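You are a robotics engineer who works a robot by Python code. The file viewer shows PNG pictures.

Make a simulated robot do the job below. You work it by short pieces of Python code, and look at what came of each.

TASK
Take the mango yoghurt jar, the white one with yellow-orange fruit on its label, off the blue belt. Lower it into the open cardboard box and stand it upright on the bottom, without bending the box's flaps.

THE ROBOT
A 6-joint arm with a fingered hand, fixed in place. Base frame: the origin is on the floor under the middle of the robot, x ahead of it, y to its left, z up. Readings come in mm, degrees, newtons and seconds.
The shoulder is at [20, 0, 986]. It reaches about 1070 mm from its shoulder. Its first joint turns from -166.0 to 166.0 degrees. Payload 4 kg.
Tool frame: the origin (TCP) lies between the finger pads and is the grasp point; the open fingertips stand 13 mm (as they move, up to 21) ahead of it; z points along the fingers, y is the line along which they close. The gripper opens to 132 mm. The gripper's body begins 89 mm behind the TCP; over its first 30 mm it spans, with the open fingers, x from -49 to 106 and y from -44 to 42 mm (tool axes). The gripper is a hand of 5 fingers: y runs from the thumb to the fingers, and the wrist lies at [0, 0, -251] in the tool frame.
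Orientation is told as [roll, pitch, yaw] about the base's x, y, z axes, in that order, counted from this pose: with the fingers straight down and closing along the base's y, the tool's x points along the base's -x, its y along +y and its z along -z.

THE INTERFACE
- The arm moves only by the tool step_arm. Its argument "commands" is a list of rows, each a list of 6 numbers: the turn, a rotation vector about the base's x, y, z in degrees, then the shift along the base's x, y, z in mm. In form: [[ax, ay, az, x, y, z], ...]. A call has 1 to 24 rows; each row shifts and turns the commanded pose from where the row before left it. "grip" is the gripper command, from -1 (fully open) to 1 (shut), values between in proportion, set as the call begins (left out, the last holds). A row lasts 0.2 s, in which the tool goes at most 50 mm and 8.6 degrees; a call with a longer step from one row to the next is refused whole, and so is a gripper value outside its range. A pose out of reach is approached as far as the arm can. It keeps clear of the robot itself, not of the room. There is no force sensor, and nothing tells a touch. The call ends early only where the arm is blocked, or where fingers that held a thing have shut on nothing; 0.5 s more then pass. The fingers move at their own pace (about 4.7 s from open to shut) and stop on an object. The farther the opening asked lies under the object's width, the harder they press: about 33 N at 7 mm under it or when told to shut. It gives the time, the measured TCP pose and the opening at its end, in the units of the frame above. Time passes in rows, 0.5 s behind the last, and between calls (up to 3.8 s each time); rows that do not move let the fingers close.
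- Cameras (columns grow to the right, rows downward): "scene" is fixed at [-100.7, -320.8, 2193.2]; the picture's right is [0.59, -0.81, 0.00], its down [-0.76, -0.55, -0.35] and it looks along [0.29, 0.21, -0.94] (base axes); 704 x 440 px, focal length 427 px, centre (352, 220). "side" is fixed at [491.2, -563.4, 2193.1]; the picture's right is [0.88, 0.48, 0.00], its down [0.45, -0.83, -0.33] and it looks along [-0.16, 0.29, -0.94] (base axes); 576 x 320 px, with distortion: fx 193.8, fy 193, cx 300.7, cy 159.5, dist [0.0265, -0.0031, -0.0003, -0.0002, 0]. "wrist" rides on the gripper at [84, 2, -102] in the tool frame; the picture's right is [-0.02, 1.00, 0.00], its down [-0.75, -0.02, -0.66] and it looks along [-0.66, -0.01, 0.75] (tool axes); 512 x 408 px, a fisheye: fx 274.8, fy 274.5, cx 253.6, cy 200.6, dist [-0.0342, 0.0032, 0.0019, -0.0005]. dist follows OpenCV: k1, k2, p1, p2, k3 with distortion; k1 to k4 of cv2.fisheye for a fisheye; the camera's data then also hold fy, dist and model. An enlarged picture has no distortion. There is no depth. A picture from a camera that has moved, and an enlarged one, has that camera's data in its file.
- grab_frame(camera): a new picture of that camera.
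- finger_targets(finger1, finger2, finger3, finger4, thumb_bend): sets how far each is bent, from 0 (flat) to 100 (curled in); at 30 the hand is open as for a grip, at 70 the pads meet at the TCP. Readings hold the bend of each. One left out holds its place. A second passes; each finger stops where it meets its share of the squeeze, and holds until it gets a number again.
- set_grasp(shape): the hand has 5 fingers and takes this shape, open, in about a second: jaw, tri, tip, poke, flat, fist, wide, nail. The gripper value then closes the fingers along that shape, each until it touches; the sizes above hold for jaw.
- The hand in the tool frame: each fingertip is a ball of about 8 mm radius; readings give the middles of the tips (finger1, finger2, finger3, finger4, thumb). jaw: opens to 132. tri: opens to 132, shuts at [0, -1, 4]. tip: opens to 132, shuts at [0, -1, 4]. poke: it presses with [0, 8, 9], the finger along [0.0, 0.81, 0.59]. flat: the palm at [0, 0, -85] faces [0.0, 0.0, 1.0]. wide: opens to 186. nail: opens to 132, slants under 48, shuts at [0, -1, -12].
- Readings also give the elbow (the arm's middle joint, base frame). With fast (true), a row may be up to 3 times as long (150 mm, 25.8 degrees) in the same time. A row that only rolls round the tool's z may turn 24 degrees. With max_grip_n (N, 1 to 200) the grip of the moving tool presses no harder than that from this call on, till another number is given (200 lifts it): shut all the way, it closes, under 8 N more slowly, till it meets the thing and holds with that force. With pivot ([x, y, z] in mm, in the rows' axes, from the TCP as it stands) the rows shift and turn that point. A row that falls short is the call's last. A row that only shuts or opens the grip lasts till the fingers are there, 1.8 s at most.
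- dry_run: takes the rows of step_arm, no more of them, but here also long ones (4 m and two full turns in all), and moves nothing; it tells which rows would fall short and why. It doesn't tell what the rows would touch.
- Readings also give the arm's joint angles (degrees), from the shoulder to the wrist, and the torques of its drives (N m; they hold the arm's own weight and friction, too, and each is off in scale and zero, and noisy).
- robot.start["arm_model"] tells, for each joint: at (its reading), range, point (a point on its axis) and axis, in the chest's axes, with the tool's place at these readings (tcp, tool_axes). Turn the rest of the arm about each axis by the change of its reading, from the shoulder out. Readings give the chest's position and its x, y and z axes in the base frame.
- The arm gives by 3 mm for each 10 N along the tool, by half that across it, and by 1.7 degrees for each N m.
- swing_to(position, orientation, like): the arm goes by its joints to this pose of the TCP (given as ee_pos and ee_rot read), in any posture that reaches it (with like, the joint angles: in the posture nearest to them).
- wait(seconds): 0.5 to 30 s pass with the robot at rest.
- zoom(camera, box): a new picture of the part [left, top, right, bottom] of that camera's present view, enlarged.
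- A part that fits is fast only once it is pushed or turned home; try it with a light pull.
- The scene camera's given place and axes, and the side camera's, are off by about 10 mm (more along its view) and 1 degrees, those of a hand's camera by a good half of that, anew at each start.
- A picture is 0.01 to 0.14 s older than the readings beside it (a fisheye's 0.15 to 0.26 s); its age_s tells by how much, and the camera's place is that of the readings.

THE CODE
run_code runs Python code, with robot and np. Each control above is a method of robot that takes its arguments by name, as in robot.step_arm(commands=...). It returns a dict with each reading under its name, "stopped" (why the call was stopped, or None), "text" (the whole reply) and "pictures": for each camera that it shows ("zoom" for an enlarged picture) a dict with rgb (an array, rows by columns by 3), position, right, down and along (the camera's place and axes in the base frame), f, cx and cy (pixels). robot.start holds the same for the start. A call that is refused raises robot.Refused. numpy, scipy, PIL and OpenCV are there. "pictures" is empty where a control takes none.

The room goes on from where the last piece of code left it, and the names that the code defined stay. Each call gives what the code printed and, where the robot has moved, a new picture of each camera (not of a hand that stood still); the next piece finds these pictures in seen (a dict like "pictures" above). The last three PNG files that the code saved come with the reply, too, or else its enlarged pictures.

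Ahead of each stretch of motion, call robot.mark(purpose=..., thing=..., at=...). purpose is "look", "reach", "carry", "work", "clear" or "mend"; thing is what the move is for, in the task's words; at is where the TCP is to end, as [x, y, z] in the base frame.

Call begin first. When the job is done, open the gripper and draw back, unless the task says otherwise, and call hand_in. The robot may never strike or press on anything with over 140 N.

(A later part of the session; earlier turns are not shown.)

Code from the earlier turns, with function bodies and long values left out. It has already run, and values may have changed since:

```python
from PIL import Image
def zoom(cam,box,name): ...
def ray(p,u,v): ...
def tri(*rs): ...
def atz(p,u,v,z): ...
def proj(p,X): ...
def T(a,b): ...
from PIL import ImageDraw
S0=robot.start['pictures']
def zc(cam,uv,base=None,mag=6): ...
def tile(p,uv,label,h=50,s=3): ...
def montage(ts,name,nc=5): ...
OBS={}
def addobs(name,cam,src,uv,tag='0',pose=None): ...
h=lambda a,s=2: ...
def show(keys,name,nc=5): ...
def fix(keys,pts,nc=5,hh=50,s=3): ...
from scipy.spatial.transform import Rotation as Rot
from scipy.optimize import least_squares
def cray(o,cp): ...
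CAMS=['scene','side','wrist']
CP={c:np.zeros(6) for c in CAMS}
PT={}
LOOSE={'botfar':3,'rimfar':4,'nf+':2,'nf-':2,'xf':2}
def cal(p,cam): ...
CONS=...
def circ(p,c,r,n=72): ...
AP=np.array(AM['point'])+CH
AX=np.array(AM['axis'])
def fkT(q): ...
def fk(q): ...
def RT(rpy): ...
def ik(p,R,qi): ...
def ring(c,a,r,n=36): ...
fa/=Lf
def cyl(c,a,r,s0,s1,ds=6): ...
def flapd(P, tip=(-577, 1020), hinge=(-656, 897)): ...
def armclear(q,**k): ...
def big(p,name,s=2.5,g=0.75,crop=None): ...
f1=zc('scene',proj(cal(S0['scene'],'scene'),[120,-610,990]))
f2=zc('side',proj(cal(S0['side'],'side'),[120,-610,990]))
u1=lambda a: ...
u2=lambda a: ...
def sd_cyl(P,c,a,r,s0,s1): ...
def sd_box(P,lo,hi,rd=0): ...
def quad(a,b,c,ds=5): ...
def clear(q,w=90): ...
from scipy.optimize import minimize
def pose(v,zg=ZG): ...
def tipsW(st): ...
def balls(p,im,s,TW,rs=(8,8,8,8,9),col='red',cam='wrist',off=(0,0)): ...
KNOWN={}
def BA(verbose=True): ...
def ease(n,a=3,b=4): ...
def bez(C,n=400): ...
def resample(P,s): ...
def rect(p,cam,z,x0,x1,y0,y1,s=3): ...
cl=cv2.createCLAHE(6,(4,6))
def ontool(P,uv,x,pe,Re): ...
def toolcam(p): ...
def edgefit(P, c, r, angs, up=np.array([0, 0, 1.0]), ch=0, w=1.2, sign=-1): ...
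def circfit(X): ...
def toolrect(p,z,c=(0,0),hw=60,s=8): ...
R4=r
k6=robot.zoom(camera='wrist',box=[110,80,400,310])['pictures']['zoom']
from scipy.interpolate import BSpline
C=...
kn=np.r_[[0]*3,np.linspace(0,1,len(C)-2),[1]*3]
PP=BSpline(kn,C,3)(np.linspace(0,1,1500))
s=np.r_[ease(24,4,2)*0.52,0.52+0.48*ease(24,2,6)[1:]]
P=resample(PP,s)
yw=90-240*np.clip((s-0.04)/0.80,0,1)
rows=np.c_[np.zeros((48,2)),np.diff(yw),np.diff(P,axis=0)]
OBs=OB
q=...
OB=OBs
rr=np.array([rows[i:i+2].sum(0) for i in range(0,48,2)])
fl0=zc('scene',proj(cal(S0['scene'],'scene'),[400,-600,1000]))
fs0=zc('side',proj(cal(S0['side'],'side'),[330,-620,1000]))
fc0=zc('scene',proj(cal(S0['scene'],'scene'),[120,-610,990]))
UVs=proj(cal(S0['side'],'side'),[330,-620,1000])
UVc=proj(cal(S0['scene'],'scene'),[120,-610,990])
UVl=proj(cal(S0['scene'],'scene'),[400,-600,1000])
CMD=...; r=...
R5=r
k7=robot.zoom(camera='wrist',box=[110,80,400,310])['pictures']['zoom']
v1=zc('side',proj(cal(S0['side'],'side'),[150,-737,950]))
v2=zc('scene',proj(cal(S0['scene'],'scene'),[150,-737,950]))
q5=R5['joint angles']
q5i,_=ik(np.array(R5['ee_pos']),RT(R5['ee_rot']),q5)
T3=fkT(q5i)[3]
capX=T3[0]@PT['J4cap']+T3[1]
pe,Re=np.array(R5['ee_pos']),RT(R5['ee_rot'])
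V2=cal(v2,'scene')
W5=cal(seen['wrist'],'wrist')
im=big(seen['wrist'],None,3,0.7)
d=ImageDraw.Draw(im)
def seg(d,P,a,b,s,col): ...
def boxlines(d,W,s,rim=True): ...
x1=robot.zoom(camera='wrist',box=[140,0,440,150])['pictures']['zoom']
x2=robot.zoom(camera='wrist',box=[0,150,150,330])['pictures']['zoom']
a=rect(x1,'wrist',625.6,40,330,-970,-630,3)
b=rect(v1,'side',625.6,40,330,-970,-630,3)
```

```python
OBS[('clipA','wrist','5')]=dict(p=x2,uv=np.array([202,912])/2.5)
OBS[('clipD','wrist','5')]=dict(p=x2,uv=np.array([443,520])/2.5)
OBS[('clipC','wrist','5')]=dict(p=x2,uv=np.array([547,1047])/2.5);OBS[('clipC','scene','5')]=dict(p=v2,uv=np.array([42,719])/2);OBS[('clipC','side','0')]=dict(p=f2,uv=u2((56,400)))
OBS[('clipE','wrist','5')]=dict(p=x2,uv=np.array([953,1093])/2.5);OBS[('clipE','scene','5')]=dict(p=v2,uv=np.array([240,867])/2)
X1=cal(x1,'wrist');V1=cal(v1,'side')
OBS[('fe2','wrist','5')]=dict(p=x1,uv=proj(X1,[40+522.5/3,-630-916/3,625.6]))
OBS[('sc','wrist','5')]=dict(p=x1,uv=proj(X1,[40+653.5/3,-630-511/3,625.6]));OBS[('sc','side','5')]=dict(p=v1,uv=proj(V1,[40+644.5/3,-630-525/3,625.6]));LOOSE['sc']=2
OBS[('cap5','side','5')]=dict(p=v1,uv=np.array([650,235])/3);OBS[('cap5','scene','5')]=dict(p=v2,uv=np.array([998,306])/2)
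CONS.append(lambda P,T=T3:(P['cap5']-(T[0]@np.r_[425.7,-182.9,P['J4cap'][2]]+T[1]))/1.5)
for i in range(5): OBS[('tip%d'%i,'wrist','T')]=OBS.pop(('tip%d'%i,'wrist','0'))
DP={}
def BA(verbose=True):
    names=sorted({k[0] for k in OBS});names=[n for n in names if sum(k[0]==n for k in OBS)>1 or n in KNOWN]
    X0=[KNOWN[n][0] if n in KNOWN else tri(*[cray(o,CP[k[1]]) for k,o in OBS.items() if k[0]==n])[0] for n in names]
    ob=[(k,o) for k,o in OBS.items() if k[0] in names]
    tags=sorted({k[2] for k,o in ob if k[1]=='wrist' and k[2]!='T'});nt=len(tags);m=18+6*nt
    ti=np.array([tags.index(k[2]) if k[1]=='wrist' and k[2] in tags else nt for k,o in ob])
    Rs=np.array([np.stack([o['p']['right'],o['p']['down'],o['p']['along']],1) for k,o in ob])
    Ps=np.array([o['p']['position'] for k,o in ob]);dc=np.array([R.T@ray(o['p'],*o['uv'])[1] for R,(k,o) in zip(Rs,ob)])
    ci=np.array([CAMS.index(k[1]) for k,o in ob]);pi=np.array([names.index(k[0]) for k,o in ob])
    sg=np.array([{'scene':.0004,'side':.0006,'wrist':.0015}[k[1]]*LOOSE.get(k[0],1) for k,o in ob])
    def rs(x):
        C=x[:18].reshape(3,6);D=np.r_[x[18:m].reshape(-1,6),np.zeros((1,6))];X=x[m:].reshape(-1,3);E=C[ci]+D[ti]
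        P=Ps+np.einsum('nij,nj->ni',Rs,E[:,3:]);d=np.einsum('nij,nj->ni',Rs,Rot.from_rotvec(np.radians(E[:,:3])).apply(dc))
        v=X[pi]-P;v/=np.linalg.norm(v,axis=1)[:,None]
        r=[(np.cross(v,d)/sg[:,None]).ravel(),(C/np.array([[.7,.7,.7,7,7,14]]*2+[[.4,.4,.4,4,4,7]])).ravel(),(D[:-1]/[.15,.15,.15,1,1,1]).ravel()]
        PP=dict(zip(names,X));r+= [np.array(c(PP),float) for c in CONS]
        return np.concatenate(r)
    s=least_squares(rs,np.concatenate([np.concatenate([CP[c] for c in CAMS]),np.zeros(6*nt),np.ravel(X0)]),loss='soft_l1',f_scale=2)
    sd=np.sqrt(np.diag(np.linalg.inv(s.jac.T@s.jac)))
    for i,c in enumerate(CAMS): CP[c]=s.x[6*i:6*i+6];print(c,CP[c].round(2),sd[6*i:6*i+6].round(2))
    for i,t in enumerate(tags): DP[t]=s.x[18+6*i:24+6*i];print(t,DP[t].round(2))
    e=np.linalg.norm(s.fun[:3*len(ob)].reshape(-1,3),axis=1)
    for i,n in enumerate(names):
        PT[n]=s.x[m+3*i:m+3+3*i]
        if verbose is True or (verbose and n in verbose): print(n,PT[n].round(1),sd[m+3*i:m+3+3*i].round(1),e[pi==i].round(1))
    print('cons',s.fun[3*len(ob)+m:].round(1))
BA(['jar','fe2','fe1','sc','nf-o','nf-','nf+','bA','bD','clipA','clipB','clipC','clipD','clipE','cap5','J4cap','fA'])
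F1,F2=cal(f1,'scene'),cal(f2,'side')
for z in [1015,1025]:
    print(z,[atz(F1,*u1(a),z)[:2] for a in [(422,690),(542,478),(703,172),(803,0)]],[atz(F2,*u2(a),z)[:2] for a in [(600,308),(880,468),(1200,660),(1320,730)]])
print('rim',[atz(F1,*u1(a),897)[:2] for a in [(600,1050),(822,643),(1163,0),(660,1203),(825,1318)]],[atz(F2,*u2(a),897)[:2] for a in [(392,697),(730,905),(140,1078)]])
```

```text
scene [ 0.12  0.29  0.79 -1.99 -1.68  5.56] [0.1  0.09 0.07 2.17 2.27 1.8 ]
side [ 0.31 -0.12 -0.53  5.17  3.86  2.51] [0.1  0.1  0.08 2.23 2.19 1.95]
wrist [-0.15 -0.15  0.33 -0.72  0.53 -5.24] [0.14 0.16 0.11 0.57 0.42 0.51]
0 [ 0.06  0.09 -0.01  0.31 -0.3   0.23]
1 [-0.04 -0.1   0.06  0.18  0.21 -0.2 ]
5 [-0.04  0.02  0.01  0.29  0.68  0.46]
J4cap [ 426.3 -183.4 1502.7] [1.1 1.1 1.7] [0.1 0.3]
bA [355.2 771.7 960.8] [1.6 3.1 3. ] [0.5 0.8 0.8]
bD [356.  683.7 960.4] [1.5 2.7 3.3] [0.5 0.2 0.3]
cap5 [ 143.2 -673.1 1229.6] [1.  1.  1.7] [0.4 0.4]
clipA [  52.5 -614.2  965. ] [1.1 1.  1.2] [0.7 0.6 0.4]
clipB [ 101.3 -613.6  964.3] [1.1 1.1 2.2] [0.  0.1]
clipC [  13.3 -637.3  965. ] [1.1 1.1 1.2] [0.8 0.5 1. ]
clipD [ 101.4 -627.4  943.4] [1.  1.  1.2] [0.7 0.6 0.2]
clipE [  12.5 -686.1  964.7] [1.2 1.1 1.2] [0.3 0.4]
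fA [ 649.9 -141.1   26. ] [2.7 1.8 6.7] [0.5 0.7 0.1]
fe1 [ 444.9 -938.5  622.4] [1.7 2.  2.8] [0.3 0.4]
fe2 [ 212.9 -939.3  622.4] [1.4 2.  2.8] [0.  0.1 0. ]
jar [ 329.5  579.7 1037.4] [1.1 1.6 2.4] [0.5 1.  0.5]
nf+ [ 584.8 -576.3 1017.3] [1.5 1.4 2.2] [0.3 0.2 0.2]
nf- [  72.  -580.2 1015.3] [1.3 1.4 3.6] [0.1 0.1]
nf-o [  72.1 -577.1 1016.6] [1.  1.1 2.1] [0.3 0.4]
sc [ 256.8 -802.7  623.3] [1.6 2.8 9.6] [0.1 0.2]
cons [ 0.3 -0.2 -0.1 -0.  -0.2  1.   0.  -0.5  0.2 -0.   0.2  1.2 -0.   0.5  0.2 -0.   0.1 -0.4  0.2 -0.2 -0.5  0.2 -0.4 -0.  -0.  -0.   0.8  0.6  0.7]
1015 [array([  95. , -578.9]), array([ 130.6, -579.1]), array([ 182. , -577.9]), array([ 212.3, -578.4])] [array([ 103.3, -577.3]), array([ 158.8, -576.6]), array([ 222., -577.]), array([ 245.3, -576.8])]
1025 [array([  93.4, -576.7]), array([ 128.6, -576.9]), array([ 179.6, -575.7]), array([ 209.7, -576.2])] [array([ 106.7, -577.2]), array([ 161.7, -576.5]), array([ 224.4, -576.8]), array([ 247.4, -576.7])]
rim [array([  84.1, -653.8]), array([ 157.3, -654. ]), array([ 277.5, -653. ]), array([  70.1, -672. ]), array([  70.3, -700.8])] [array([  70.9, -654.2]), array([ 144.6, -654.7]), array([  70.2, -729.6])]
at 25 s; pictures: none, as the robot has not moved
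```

```python
OB=np.concatenate([quad((72,-577.5,1019),(260,-577.5,1019),(72,-654,899),3),quad((-14,-656,1018),(-14,-880,1018),(71,-656,899)),
 quad((72,-655,899),(300,-655,899),(72,-655,690),6),quad((72,-655,899),(72,-880,899),(72,-655,690),6),quad((52,-614,965),(101,-614,965),(52,-627,943)),quad((62,-630,955),(25,-660,955),(0,-560,975))])
def clear(q,w=80):
    Ts=fkT(q);inv=lambda i:(OB-Ts[i][1])@Ts[i][0]
    P=inv(3);A4=AX[4]/np.linalg.norm(AX[4])
    c={n:sd_cyl(P,AP[3],fa,r,s0,s1).min() for n,s0,s1,r in [('tube',120,200,27),('collar',200,214,30.5),('sleeve',214,260,40)]}
    c.update(j4=sd_cyl(P,AP[4],A4,40,-42,42).min(),j5=sd_cyl(inv(4),AP[5],AX[5],36,-50,38).min())
    p,R=fk(q);P=(OB-p)@R
    c.update(palm=sd_box(P,(-52,-46,-165),(52,46,-85),14).min(),sb=sd_box(P,(-71,-9,-138),(-45,9,-95)).min(),cam=sd_box(P,(45,-9,-135),(107,12,-90)).min(),
      fing=sd_box(P,(-47,0,-90),(47,68,13),6).min(),thumb=sd_box(P,(-13,-75,-90),(13,0,13),3).min())
    return {k:round(float(v),1) for k,v in c.items()}
for x,y,yaw in [(140,-727,-146),(140,-731,-145),(140,-735,-144),(136,-735,-141)]:
    for z in [725,705,699]:
        q,e=ik(np.array([x,y,z]),RT([0,0,yaw]),q5);print(x,y,yaw,z,clear(q))
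def flapgauge(pl=None,pc=None,ps=None):
    pl=pl or zc('scene',UVl);pc=pc or zc('scene',UVc);ps=ps or zc('side',UVs);out=[]
    for p,c,x0,x1 in [(pc,'scene',74,84),(pc,'scene',180,205),(pl,'scene',330,470),(ps,'side',260,420)]:
        a=rect(p,c,1018,x0,x1,-590,-555,5).astype(float);g=((a[...,0]-a[...,2])/(a[...,0]+a[...,2]+1)).mean(1)
        m=0.14;i=np.argmax(g>m);t=i-1+(m-g[i-1])/(g[i]-g[i-1]+1e-9);out.append(-555-t/5)
    return np.array(out)
G0=flapgauge(fl0,fc0,fs0);print(G0,flapgauge()-G0)
```

```text
140 -727 -146 725 {'tube': 18.7, 'collar': 14.4, 'sleeve': 8.2, 'j4': 19.3, 'j5': 39.4, 'palm': 4.7, 'sb': 4.7, 'cam': 4.7, 'fing': 31.4, 'thumb': 3.8}
140 -727 -146 705 {'tube': 4.3, 'collar': 2.3, 'sleeve': 0.6, 'j4': 11.0, 'j5': 27.9, 'palm': 4.7, 'sb': 4.7, 'cam': 4.7, 'fing': 31.4, 'thumb': 3.8}
140 -727 -146 699 {'tube': 0.3, 'collar': 0.1, 'sleeve': -1.5, 'j4': 8.5, 'j5': 23.7, 'palm': 4.7, 'sb': 4.7, 'cam': 4.7, 'fing': 31.4, 'thumb': 3.8}
140 -731 -145 725 {'tube': 17.7, 'collar': 14.2, 'sleeve': 10.1, 'j4': 21.4, 'j5': 39.4, 'palm': 4.5, 'sb': 5.4, 'cam': 7.4, 'fing': 31.9, 'thumb': 8.3}
140 -731 -145 705 {'tube': 4.0, 'collar': 3.8, 'sleeve': 2.3, 'j4': 13.1, 'j5': 27.9, 'palm': 4.5, 'sb': 5.4, 'cam': 7.4, 'fing': 31.9, 'thumb': 8.3}
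140 -731 -145 699 {'tube': -0.0, 'collar': 1.6, 'sleeve': -0.2, 'j4': 10.5, 'j5': 23.7, 'palm': 4.5, 'sb': 5.4, 'cam': 7.4, 'fing': 31.9, 'thumb': 8.3}
140 -735 -144 725 {'tube': 17.3, 'collar': 14.0, 'sleeve': 11.9, 'j4': 23.4, 'j5': 39.4, 'palm': 4.5, 'sb': 5.6, 'cam': 10.2, 'fing': 32.4, 'thumb': 12.9}
140 -735 -144 705 {'tube': 3.6, 'collar': 5.3, 'sleeve': 4.0, 'j4': 15.1, 'j5': 27.9, 'palm': 4.5, 'sb': 5.6, 'cam': 10.2, 'fing': 32.4, 'thumb': 12.9}
140 -735 -144 699 {'tube': -0.5, 'collar': 3.3, 'sleeve': 1.5, 'j4': 12.5, 'j5': 23.7, 'palm': 4.5, 'sb': 5.6, 'cam': 10.2, 'fing': 32.4, 'thumb': 12.9}
136 -735 -141 725 {'tube': 17.6, 'collar': 14.3, 'sleeve': 12.1, 'j4': 23.6, 'j5': 36.2, 'palm': 0.5, 'sb': 3.2, 'cam': 5.8, 'fing': 30.0, 'thumb': 7.9}
136 -735 -141 705 {'tube': 3.9, 'collar': 5.5, 'sleeve': 4.3, 'j4': 15.3, 'j5': 24.5, 'palm': 0.5, 'sb': 3.2, 'cam': 5.8, 'fing': 30.0, 'thumb': 7.9}
136 -735 -141 699 {'tube': -0.1, 'collar': 3.4, 'sleeve': 1.6, 'j4': 12.8, 'j5': 20.9, 'palm': 0.5, 'sb': 3.2, 'cam': 5.8, 'fing': 30.0, 'thumb': 7.9}
[-575.77660275 -574.31511885 -572.19009869 -560.4092028 ] [-0.03192635 -0.17946955 -0.0456254  -0.00281011]
at 25 s; pictures: 110_zoom.png, 111_zoom.png, 112_zoom.png
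```

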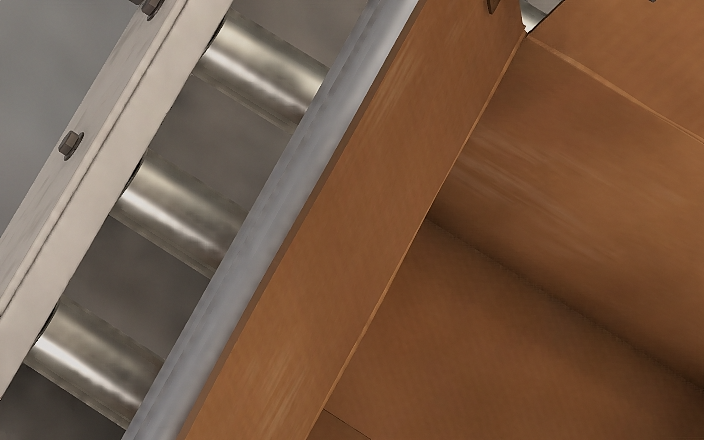

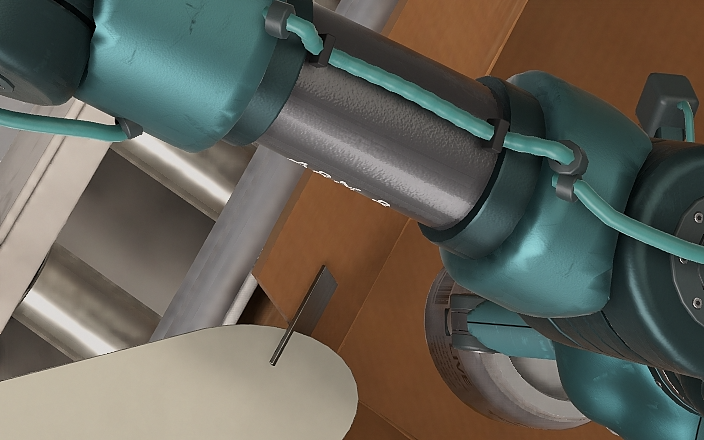

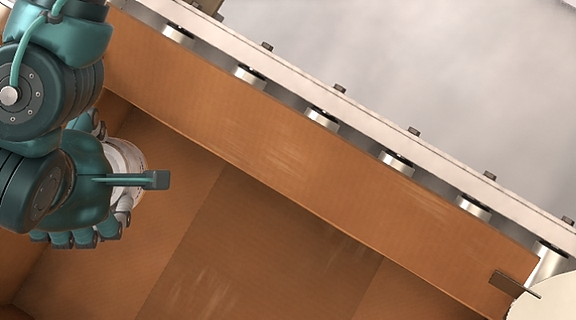

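```python
tgt=np.array([141,-733.5,730.]);n=11;s=ease(n,2,5)
P=resample(bez([CMD,[147,-736,830],[141,-733.5,780],tgt]),s)
rows=np.c_[np.zeros((n,2)),np.diff(np.clip(s/0.6,0,1))*5,np.diff(P,axis=0)]
robot.mark(purpose='carry',thing='mango yoghurt jar',at=[141,-733.5,699])
r=robot.step_arm(commands=rows.tolist());CMD=tgt.copy();R6=r
print(r['text']);print(flapgauge()-G0)
x3=robot.zoom(camera='wrist',box=[90,0,430,260])['pictures']['zoom']
a=rect(x3,'wrist',622.4,40,330,-970,-630,3);b=rect(x1,'wrist',622.4,40,330,-970,-630,3);c=rect(v1,'side',622.4,40,330,-970,-630,3)
Image.fromarray(np.concatenate([cl.apply(k[...,0]) for k in (a,b)],1)).save('rb.png')
v3=zc('side',proj(cal(S0['side'],'side'),[130,-660,980]));big(v3,'v1.png',3,0.8)
v4=zc('scene',proj(cal(S0['scene'],'scene'),[130,-680,980]));big(v4,'v2.png',2,0.8)
```

```text
time: 27.3
ee_pos: [140.9, -733.4, 728.3]
ee_rot: [0.2, 0.1, -145.0]
gripper_width: 58.0
shape: jaw
bend: [61.0, 52.0, 52.0, 60.0, 49.0]
fingertips: [[35.1, 22.0, 5.1], [11.2, 38.5, 4.8], [-12.1, 38.8, 4.5], [-34.4, 24.6, 5.7], [0.0, -45.9, 3.7]]
joint angles: [80.8, 64.0, 0.0, 60.4, -0.4, 55.5, -25.5]
joint torques: [-3.6, -37.2, -2.16, -10.81, -0.32, -0.25, 0.31]
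elbow: [88.5, -421.8, 1149.3]
joints allow a turn about the tool's z of: [190.0, -140.0]
chest position: [-1.4, 1.4, 986.1]
chest axes: [[1.0, 0.0, 0.0], [0.0, 1.0, 0.0], [0.0, 0.0, 1.0]]
[-0.06755903 -0.14819172 -0.02466029 -0.00615773]
at 27 s; pictures: scene, wrist, side, rb.png, v1.png, v2.png
```

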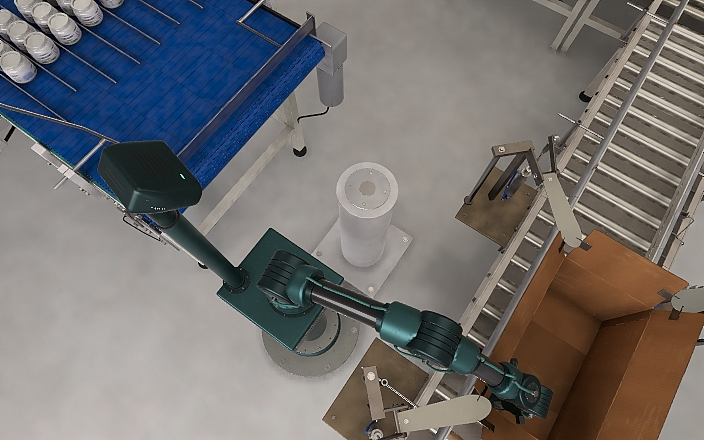

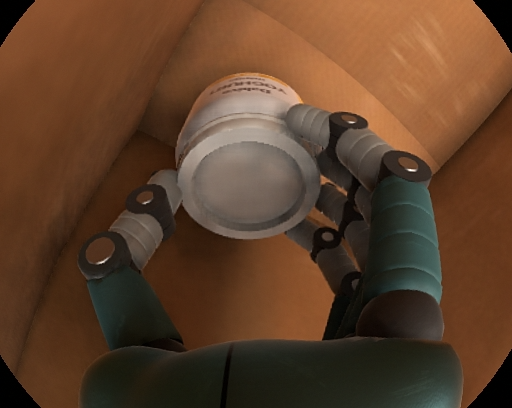

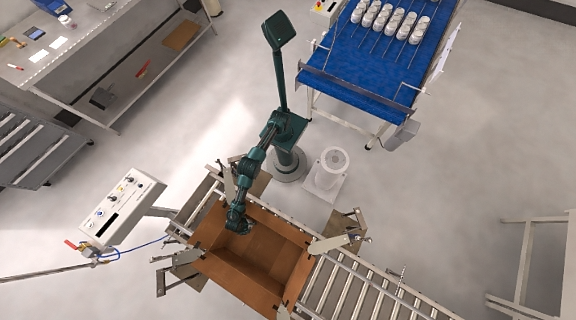

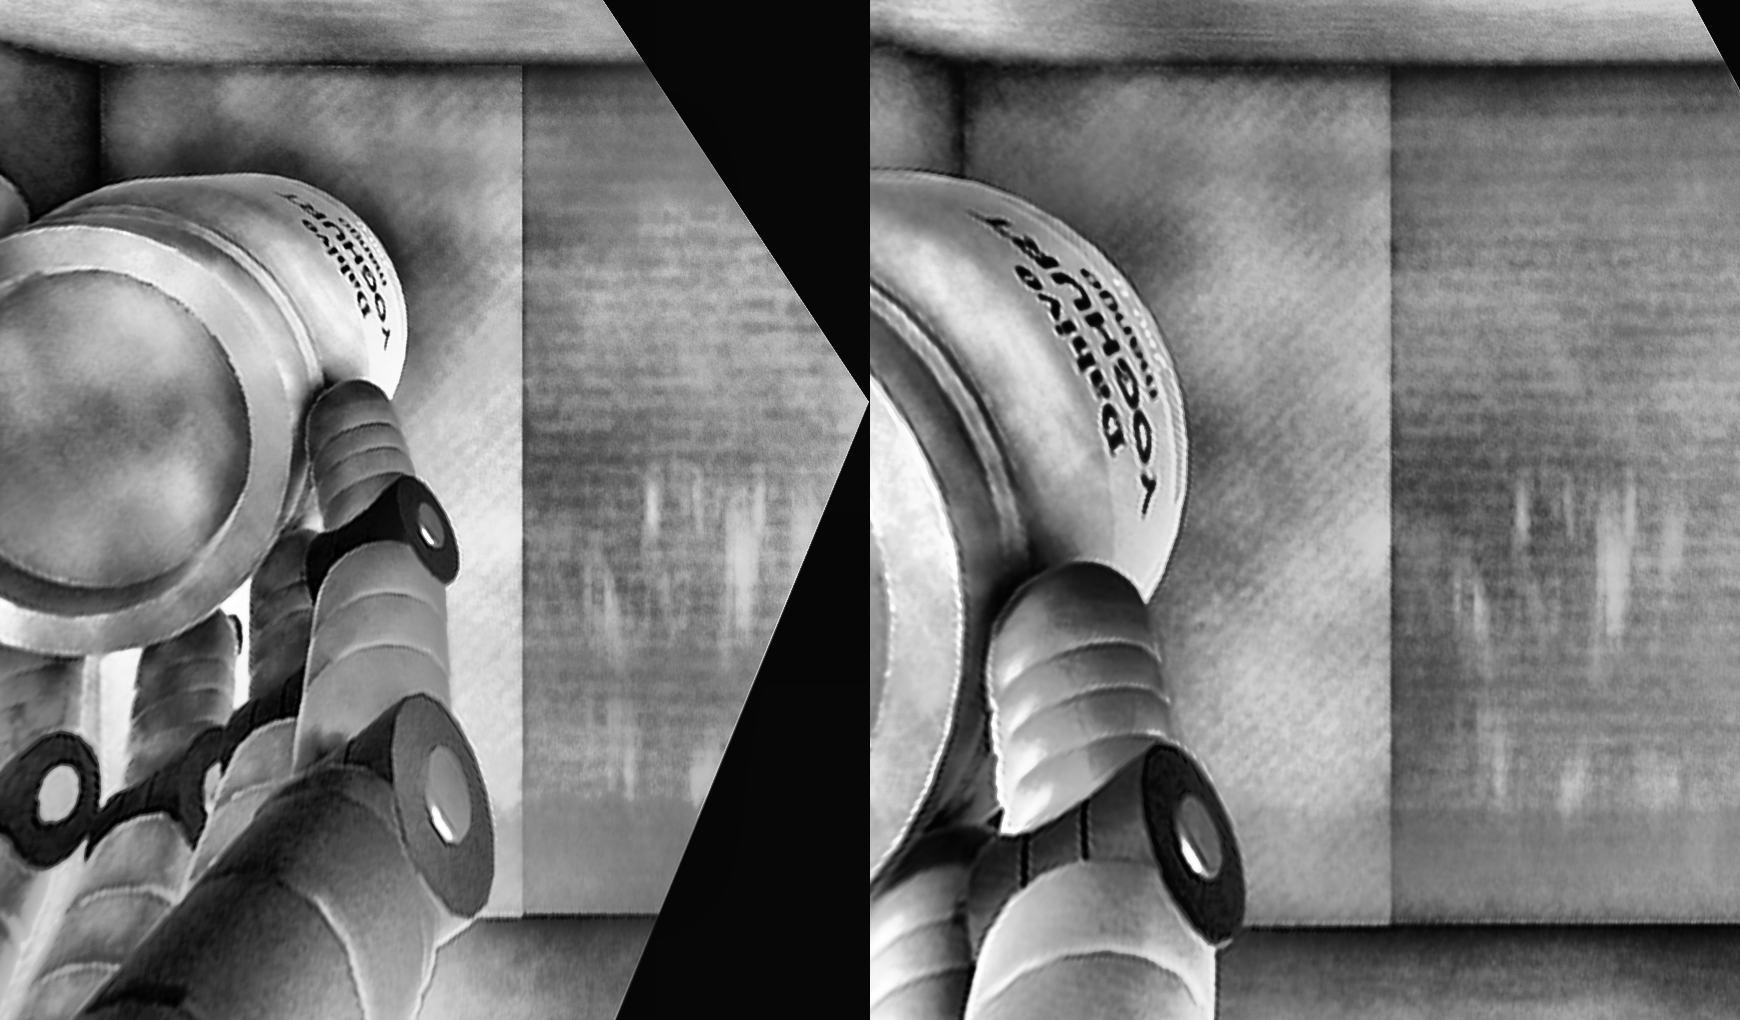

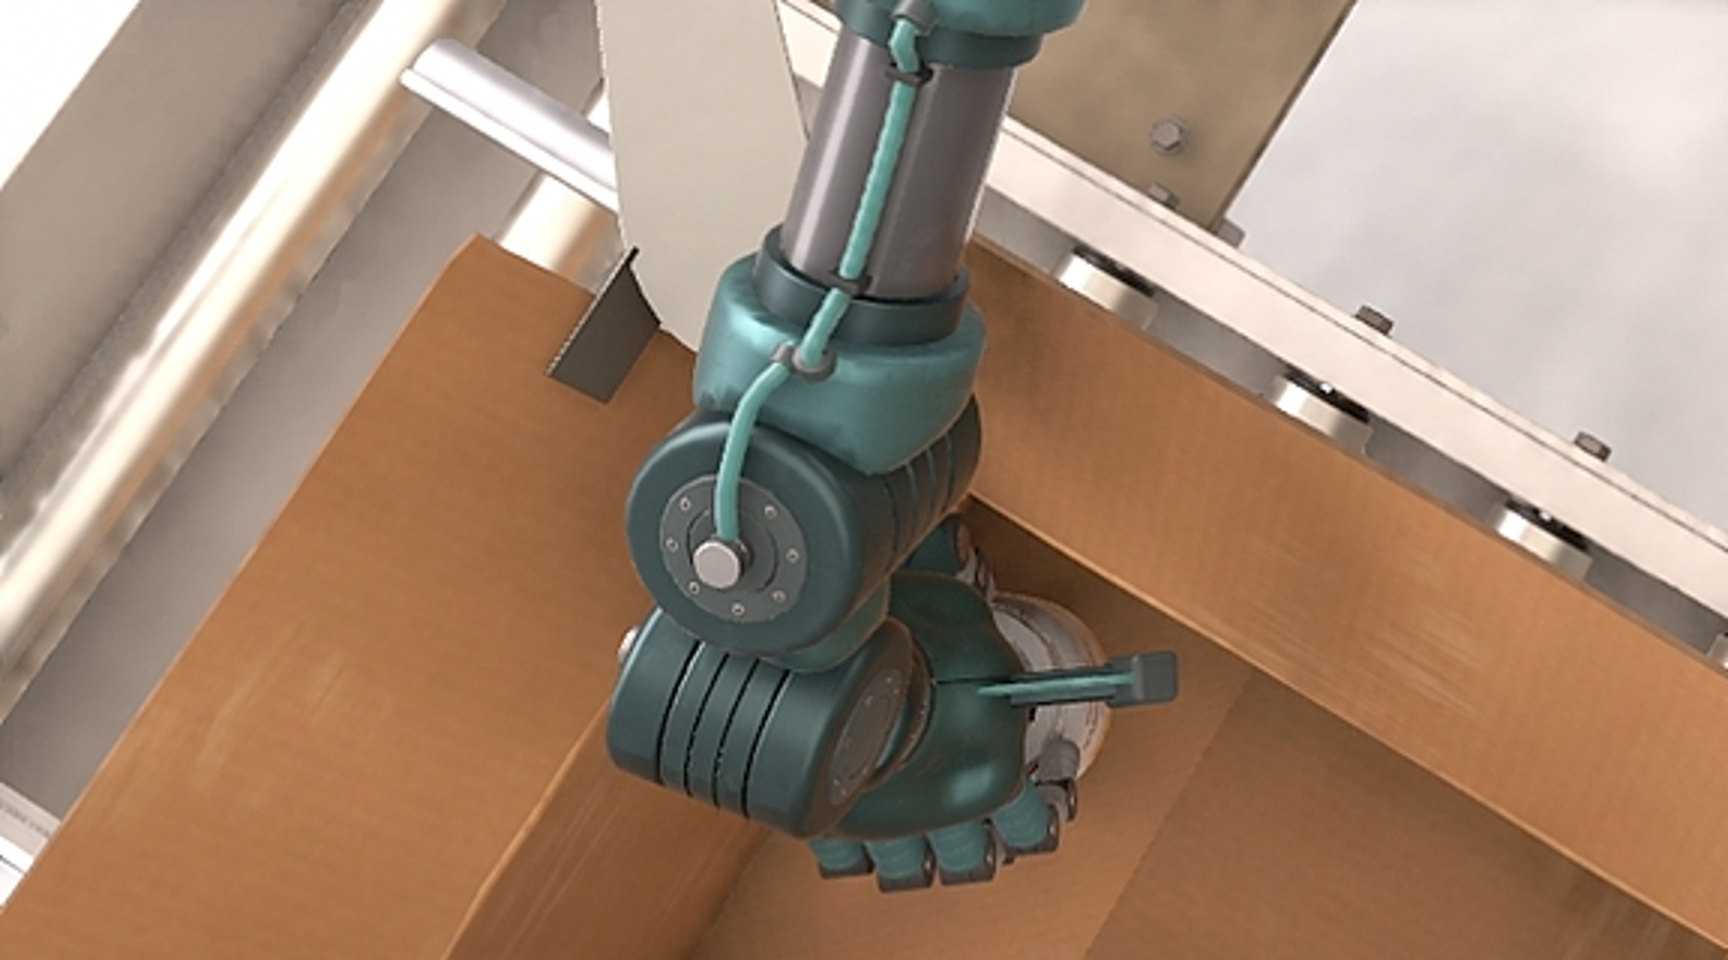

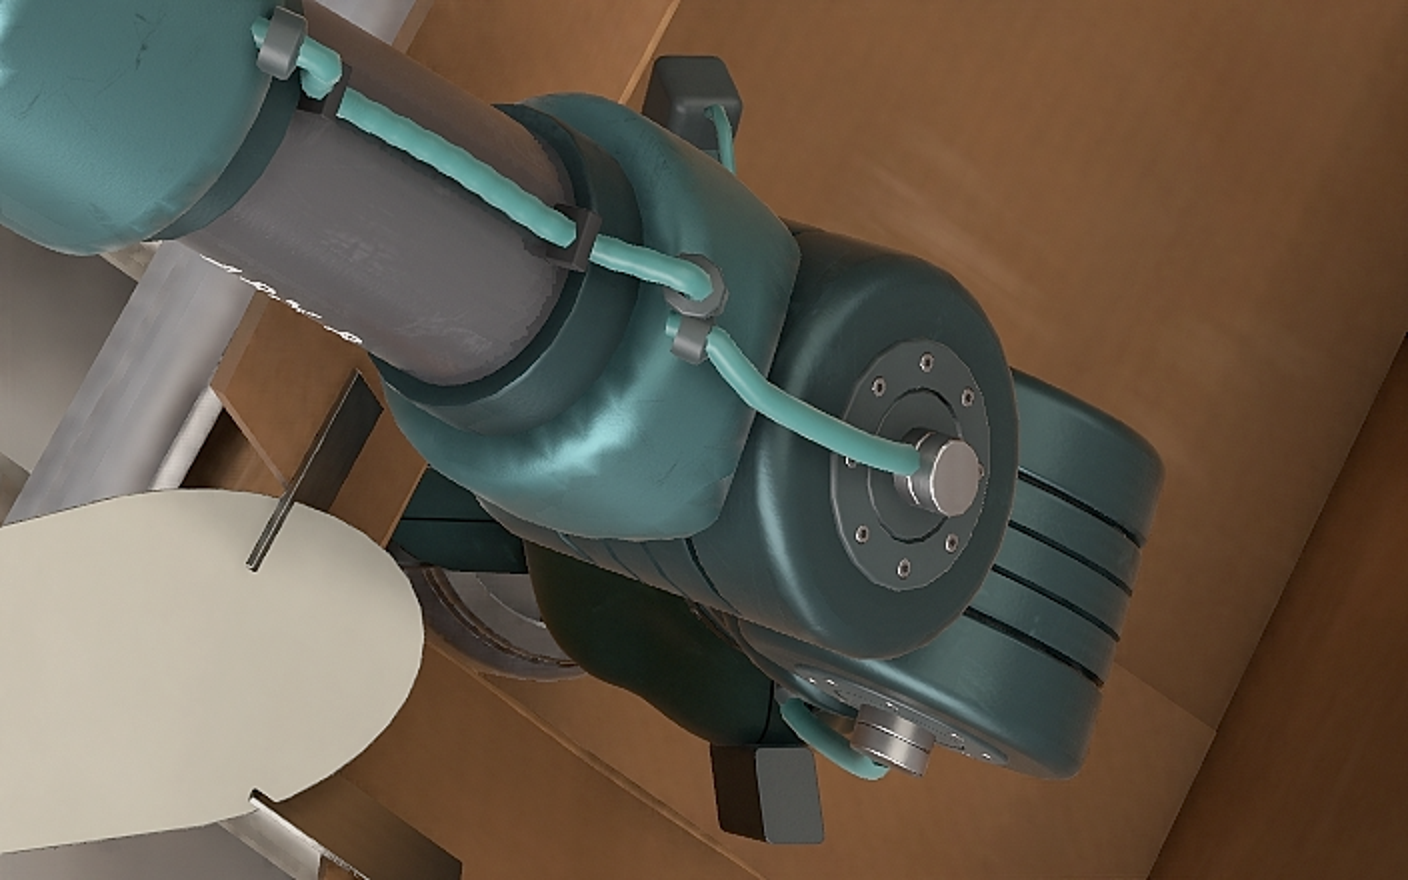

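```python
for nm,(p_,R_) in dict(read=(np.array(R6['ee_pos']),RT(R6['ee_rot'])),cmd=(CMD,RT([0,0,-145]))).items():
    q6,_=ik(p_,R_,R6['joint angles']);T6=fkT(q6)[3]
    print(nm,q6.round(2),(T6[0]@np.r_[425.7,-182.9,PT['J4cap'][2]]+T6[1]).round(1),clear(q6))
print(fk(R6['joint angles'])[0],clear(R6['joint angles']))
print('seen',tri(ray(cal(v3,'side'),717/3,566/3),ray(cal(v4,'scene'),952/2,478/2)))
print('small box',tri(ray(cal(v4,'scene'),824/2,842/2),ray(cal(v4,'scene'),824/2,843/2))[1])
# small box corner from the two scene views, in the tool frame
rs=[]
for p,uv,R_ in [(v2,(938,815),R5),(v4,(824,842),R6)]:
    o,d=ray(cal(p,'scene'),uv[0]/2,uv[1]/2);Re=RT(R_['ee_rot']);rs.append((Re.T@(o-R_['ee_pos']),Re.T@d))
print(tri(*rs))
im=big(v4,None,3,0.7,crop=(0,0,400,300));d=ImageDraw.Draw(im);Pv=cal(v4,'scene')
for s_,r_,c in [(125,26.5,'yellow'),(160,26,'yellow'),(202,25.5,'yellow'),(203,30,'cyan'),(220,38,'red')]:
    d.line([tuple((proj(Pv,T6[0]@x+T6[1]))*3) for x in ring(AP[3]+fa*s_,fa,r_)],fill=c)
im.save('g2.png')
im=big(v3,None,6,0.7,crop=(200,0,400,150));d=ImageDraw.Draw(im);Pv=cal(v3,'side')
for s_,r_,c in [(125,26.5,'yellow'),(160,26,'yellow'),(202,25.5,'yellow'),(203,30,'cyan'),(220,38,'red')]:
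    d.line([tuple((proj(Pv,T6[0]@x+T6[1])-(200,0))*6) for x in ring(AP[3]+fa*s_,fa,r_)],fill=c)
im.save('g3.png')
```

```text
read [ 80.74  63.89   0.    60.81  -0.3   55.16 -25.49] [ 133.5 -696.2 1073.4] {'tube': 19.8, 'collar': 16.3, 'sleeve': 12.3, 'j4': 23.8, 'j5': 41.4, 'palm': 5.1, 'sb': 5.2, 'cam': 9.5, 'fing': 32.5, 'thumb': 10.5}
cmd [ 80.63  63.86   0.    60.57   0.01  55.57 -25.65] [ 134.8 -696.3 1074.9] {'tube': 20.8, 'collar': 17.3, 'sleeve': 13.1, 'j4': 24.7, 'j5': 43.2, 'palm': 5.7, 'sb': 5.7, 'cam': 9.8, 'fing': 32.9, 'thumb': 10.8}
[ 140.60434448 -734.46162566  729.10485459] {'tube': 20.2, 'collar': 16.7, 'sleeve': 13.3, 'j4': 24.8, 'j5': 41.5, 'palm': 4.6, 'sb': 4.7, 'cam': 10.7, 'fing': 32.2, 'thumb': 11.7}
seen (array([ 134.9, -696. , 1073.9]), [0.1, 0.1])
small box [0.0, 0.0]
(array([ -68.2,   13.1, -120.4]), [0.5, 0.5])
at 27 s; pictures: g2.png, g3.png
```

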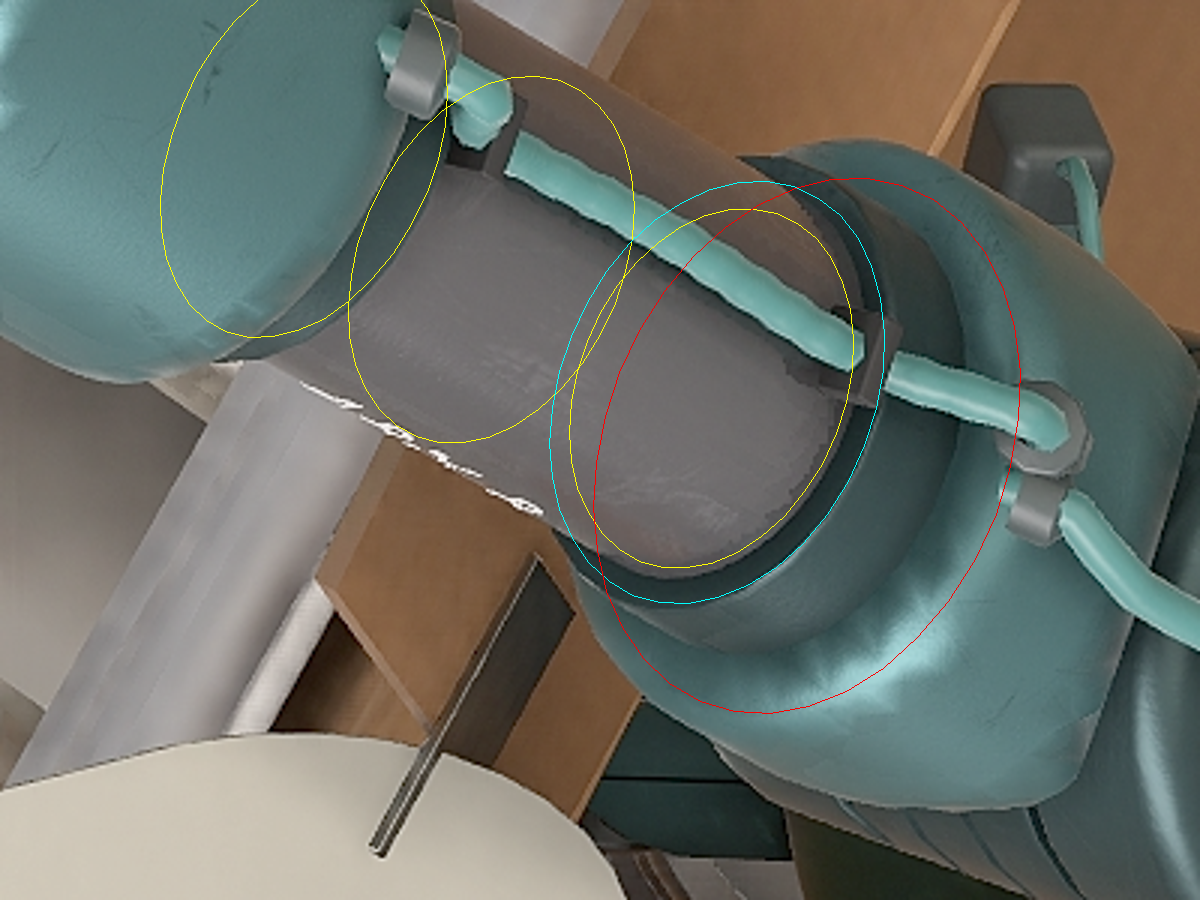

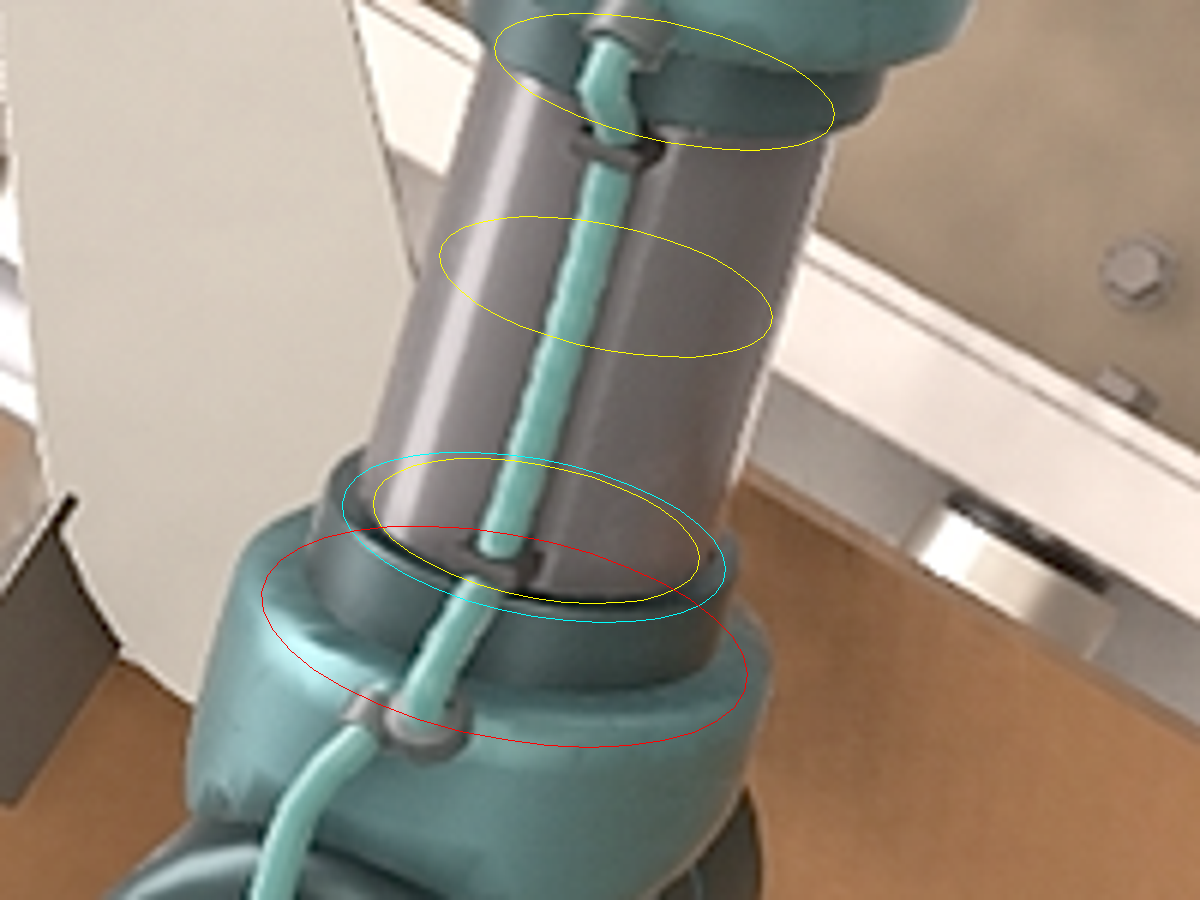

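```python
tq0=np.array(R6['joint torques'])
def lower(dz):
    global CMD,r
    n=3 if dz>5 else 2
    r=robot.step_arm(commands=[[0,0,0,0,0,-dz/n]]*n);CMD=CMD-[0,0,dz]
    g=flapgauge()-G0;dt=np.array(r['joint torques'])-tq0
    print(CMD[2],r['ee_pos'],r['ee_rot'],r['joint angles'],'dtq',dt.round(1),'flap',g[:3].round(2),r['stopped'])
    return abs(g[0]+.05)>0.2 or abs(g[2]+.03)>0.15 or dt[1]>2.0 or r['stopped'] is not None
for dz in [9,7,6,4]:
    if lower(dz): break
```

```text
721.0 [141.6, -733.4, 720.0] [0.1, 0.2, -145.0] [80.7, 64.6, 0.0, 60.6, -0.3, 54.8, -25.4] dtq [ 0.4 -1.1 -0.  -0.4 -0.1 -0.  -0. ] flap [-0.08 -0.17 -0.02] None
714.0 [142.6, -733.8, 713.5] [0.2, 0.1, -145.0] [80.7, 65.1, 0.0, 60.6, -0.3, 54.2, -25.4] dtq [-0.6 -0.8  0.4  0.5 -0.1 -0.   0. ] flap [4.11 3.86 4.01] None
at 29 s; pictures: scene, wrist, side, 126_zoom.png, 127_zoom.png, 128_zoom.png
```

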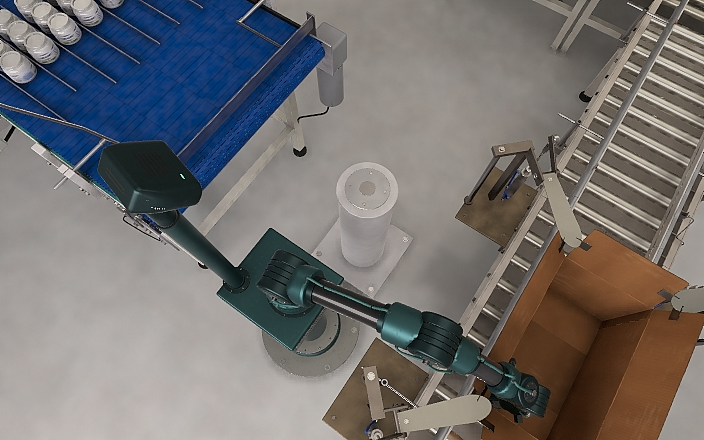

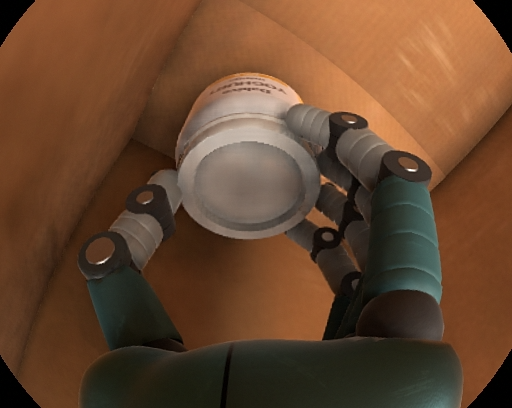

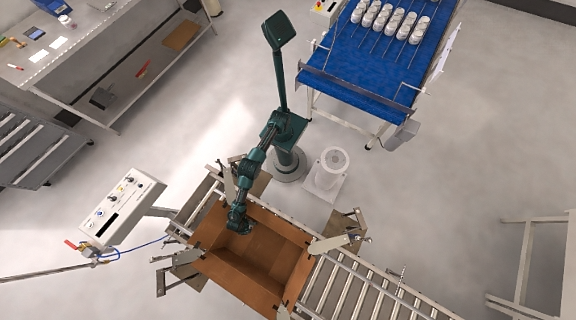

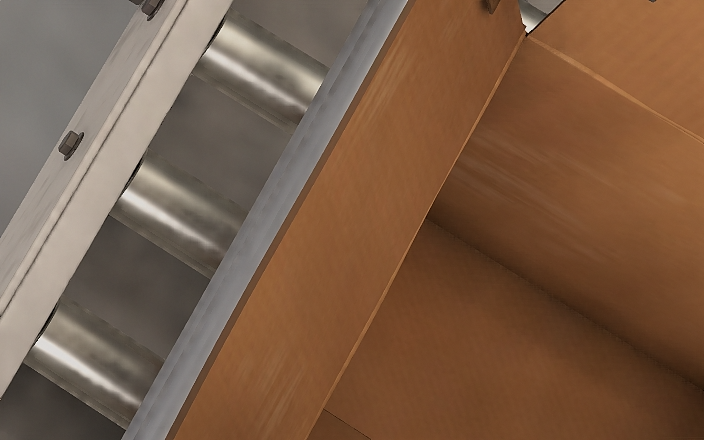

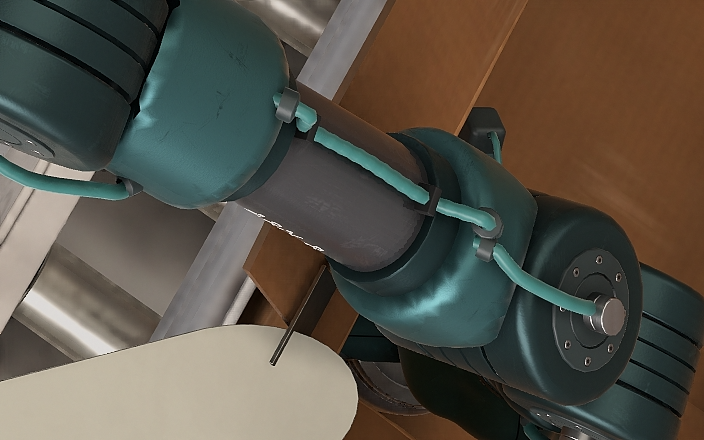

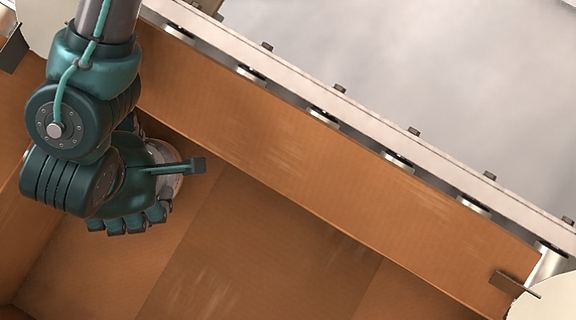

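```python
R7=r
HY,HZ=-654.,899.;FL=np.hypot(76.5,120);FA0=np.degrees(np.arctan2(76.5,120))
def nflap(a):
    t=np.array([0,np.sin(np.radians(FA0+a)),np.cos(np.radians(FA0+a))]);hg=np.array([72,HY,HZ])
    return np.concatenate([hg+t*l+np.outer(np.arange(0,90,1.5),[1,0,0]) for l in np.arange(FL,60,-8)])
def segd(P,a,b):
    t=np.clip((P-a)@(b-a)/((b-a)@(b-a)),0,1);return np.linalg.norm(P-a-np.outer(t,b-a),axis=1).min()
def axis(q):
    T=fkT(q)[3];return T[0]@AP[3]+T[1],T[0]@AP[4]+T[1]
q7,_=ik(CMD,RT([0,0,-145]),R7['joint angles']);RC=segd(nflap(1.7),*axis(q7));print('capsule',RC)
from scipy.optimize import brentq
def swing(q):
    a,b=axis(q);f=lambda x:segd(nflap(x),a,b)-RC
    if f(0)>0: return -f(0)/2.3
    return brentq(f,0,40)
FLOOR=620.8
def jarlow(p,R):
    c=p+R@[-0.7,-3,76.5];th=np.arccos(min(1,-R[2,2]));return c[2]-38*np.sin(th),np.degrees(th)
for z in [714,710,706,704,700,697.3]:
    print(z,[round(swing(ik(np.array([x,y,z]),RT([0,0,-145]),q7)[0]),1) for x,y in [(141,-733.5),(138,-729),(141,-722),(141,-745)]])
OBall=OB.copy();OB=OBall[~((OBall[:,0]>=72)&(OBall[:,1]>-650)&(OBall[:,2]>905)&(np.abs((OBall[:,1]-HY)*120-(OBall[:,2]-HZ)*76.5)<30))]
for tl in [4,8,12,16,20]:
    def mk(v):
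        R=Rot.from_rotvec(np.radians(tl)*np.array([np.sin(np.radians(v[2])),-np.cos(np.radians(v[2])),0])).as_matrix()@RT([0,0,v[3]])
        p=np.array([v[0],v[1],700.]);p[2]+=FLOOR-jarlow(p,R)[0];return p,R
    def f(v):
        q,e=ik(*mk(v),q7);return swing(q)+max(0,4-min(clear(q).values()))
    x0=np.array([141+2.3*tl,-732,0,-145.])
    s=minimize(f,x0,method='Nelder-Mead',options=dict(maxfev=160,initial_simplex=x0+np.r_[np.zeros((1,4)),np.diag([5,5,15,6])]))
    q,e=ik(*mk(s.x),q7);print(tl,s.x.round(1),mk(s.x)[0].round(1),round(swing(q),1),q.round(0),clear(q))
x4=robot.zoom(camera='wrist',box=[90,0,470,260])['pictures']['zoom']
a=rect(x4,'wrist',620,40,330,-970,-630,3);b=rect(v1,'side',620,40,330,-970,-630,3)
Image.fromarray(np.concatenate([cl.apply(k[...,0]) for k in (a,b)],1)).save('rb.png');print(x4['position'],x3['position'],x1['position'])
```

```text
capsule 40.52725271635264
714 [1.7, 1.4, 1.4, 2.6]
710 [2.9, 2.6, 2.6, 3.9]
706 [4.1, 3.8, 3.8, 5.1]
704 [4.7, 4.4, 4.4, 5.7]
700 [5.9, 5.6, 5.5, 6.9]
697.3 [6.7, 6.4, 6.3, 7.7]
4 [ 148.6 -729.8  -26.  -146.3] [ 148.6 -729.8  700. ] 5.3 [ 82.  65.   0.  64.  -5.  49. -22.] {'tube': 63.4, 'collar': 49.6, 'sleeve': 17.5, 'j4': 17.3, 'j5': 18.4, 'palm': 4.0, 'sb': 4.5, 'cam': 4.0, 'fing': 34.7, 'thumb': 4.0}
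8 [ 157.7 -736.7  -26.5 -144.5] [ 157.7 -736.7  702.3] 5.0 [ 83.  64.   0.  65. -10.  46. -21.] {'tube': 63.9, 'collar': 50.0, 'sleeve': 16.6, 'j4': 16.0, 'j5': 13.9, 'palm': 4.0, 'sb': 5.9, 'cam': 4.0, 'fing': 39.5, 'thumb': 9.1}
12 [ 164.1 -746.8  -33.7 -147.3] [ 164.1 -746.8  704.2] 5.2 [ 83.  64.   0.  66. -12.  41. -17.] {'tube': 65.1, 'collar': 51.1, 'sleeve': 15.2, 'j4': 10.7, 'j5': 8.6, 'palm': 4.0, 'sb': 4.7, 'cam': 10.7, 'fing': 40.6, 'thumb': 13.7}
16 [ 168.9 -759.7  -42.3 -144.3] [ 168.9 -759.7  705.7] 6.0 [ 84.  64.   0.  67. -13.  36. -21.] {'tube': 66.7, 'collar': 52.5, 'sleeve': 12.4, 'j4': 6.0, 'j5': 4.8, 'palm': 4.0, 'sb': 6.8, 'cam': 9.6, 'fing': 44.1, 'thumb': 23.2}
20 [ 197.  -777.8  -39.5 -141.9] [ 197.  -777.8  706.7] 7.7 [ 83.  66.   0.  63. -17.  35. -20.] {'tube': 52.9, 'collar': 39.0, 'sleeve': 10.5, 'j4': 9.0, 'j5': 12.1, 'palm': 23.4, 'sb': 28.4, 'cam': 19.8, 'fing': 68.5, 'thumb': 40.7}
[ 211.8 -685.9  815.2] [ 211.1 -686.1  830.4] [ 224.7 -697.2 1002.5]
at 29 s; pictures: rb.png
```

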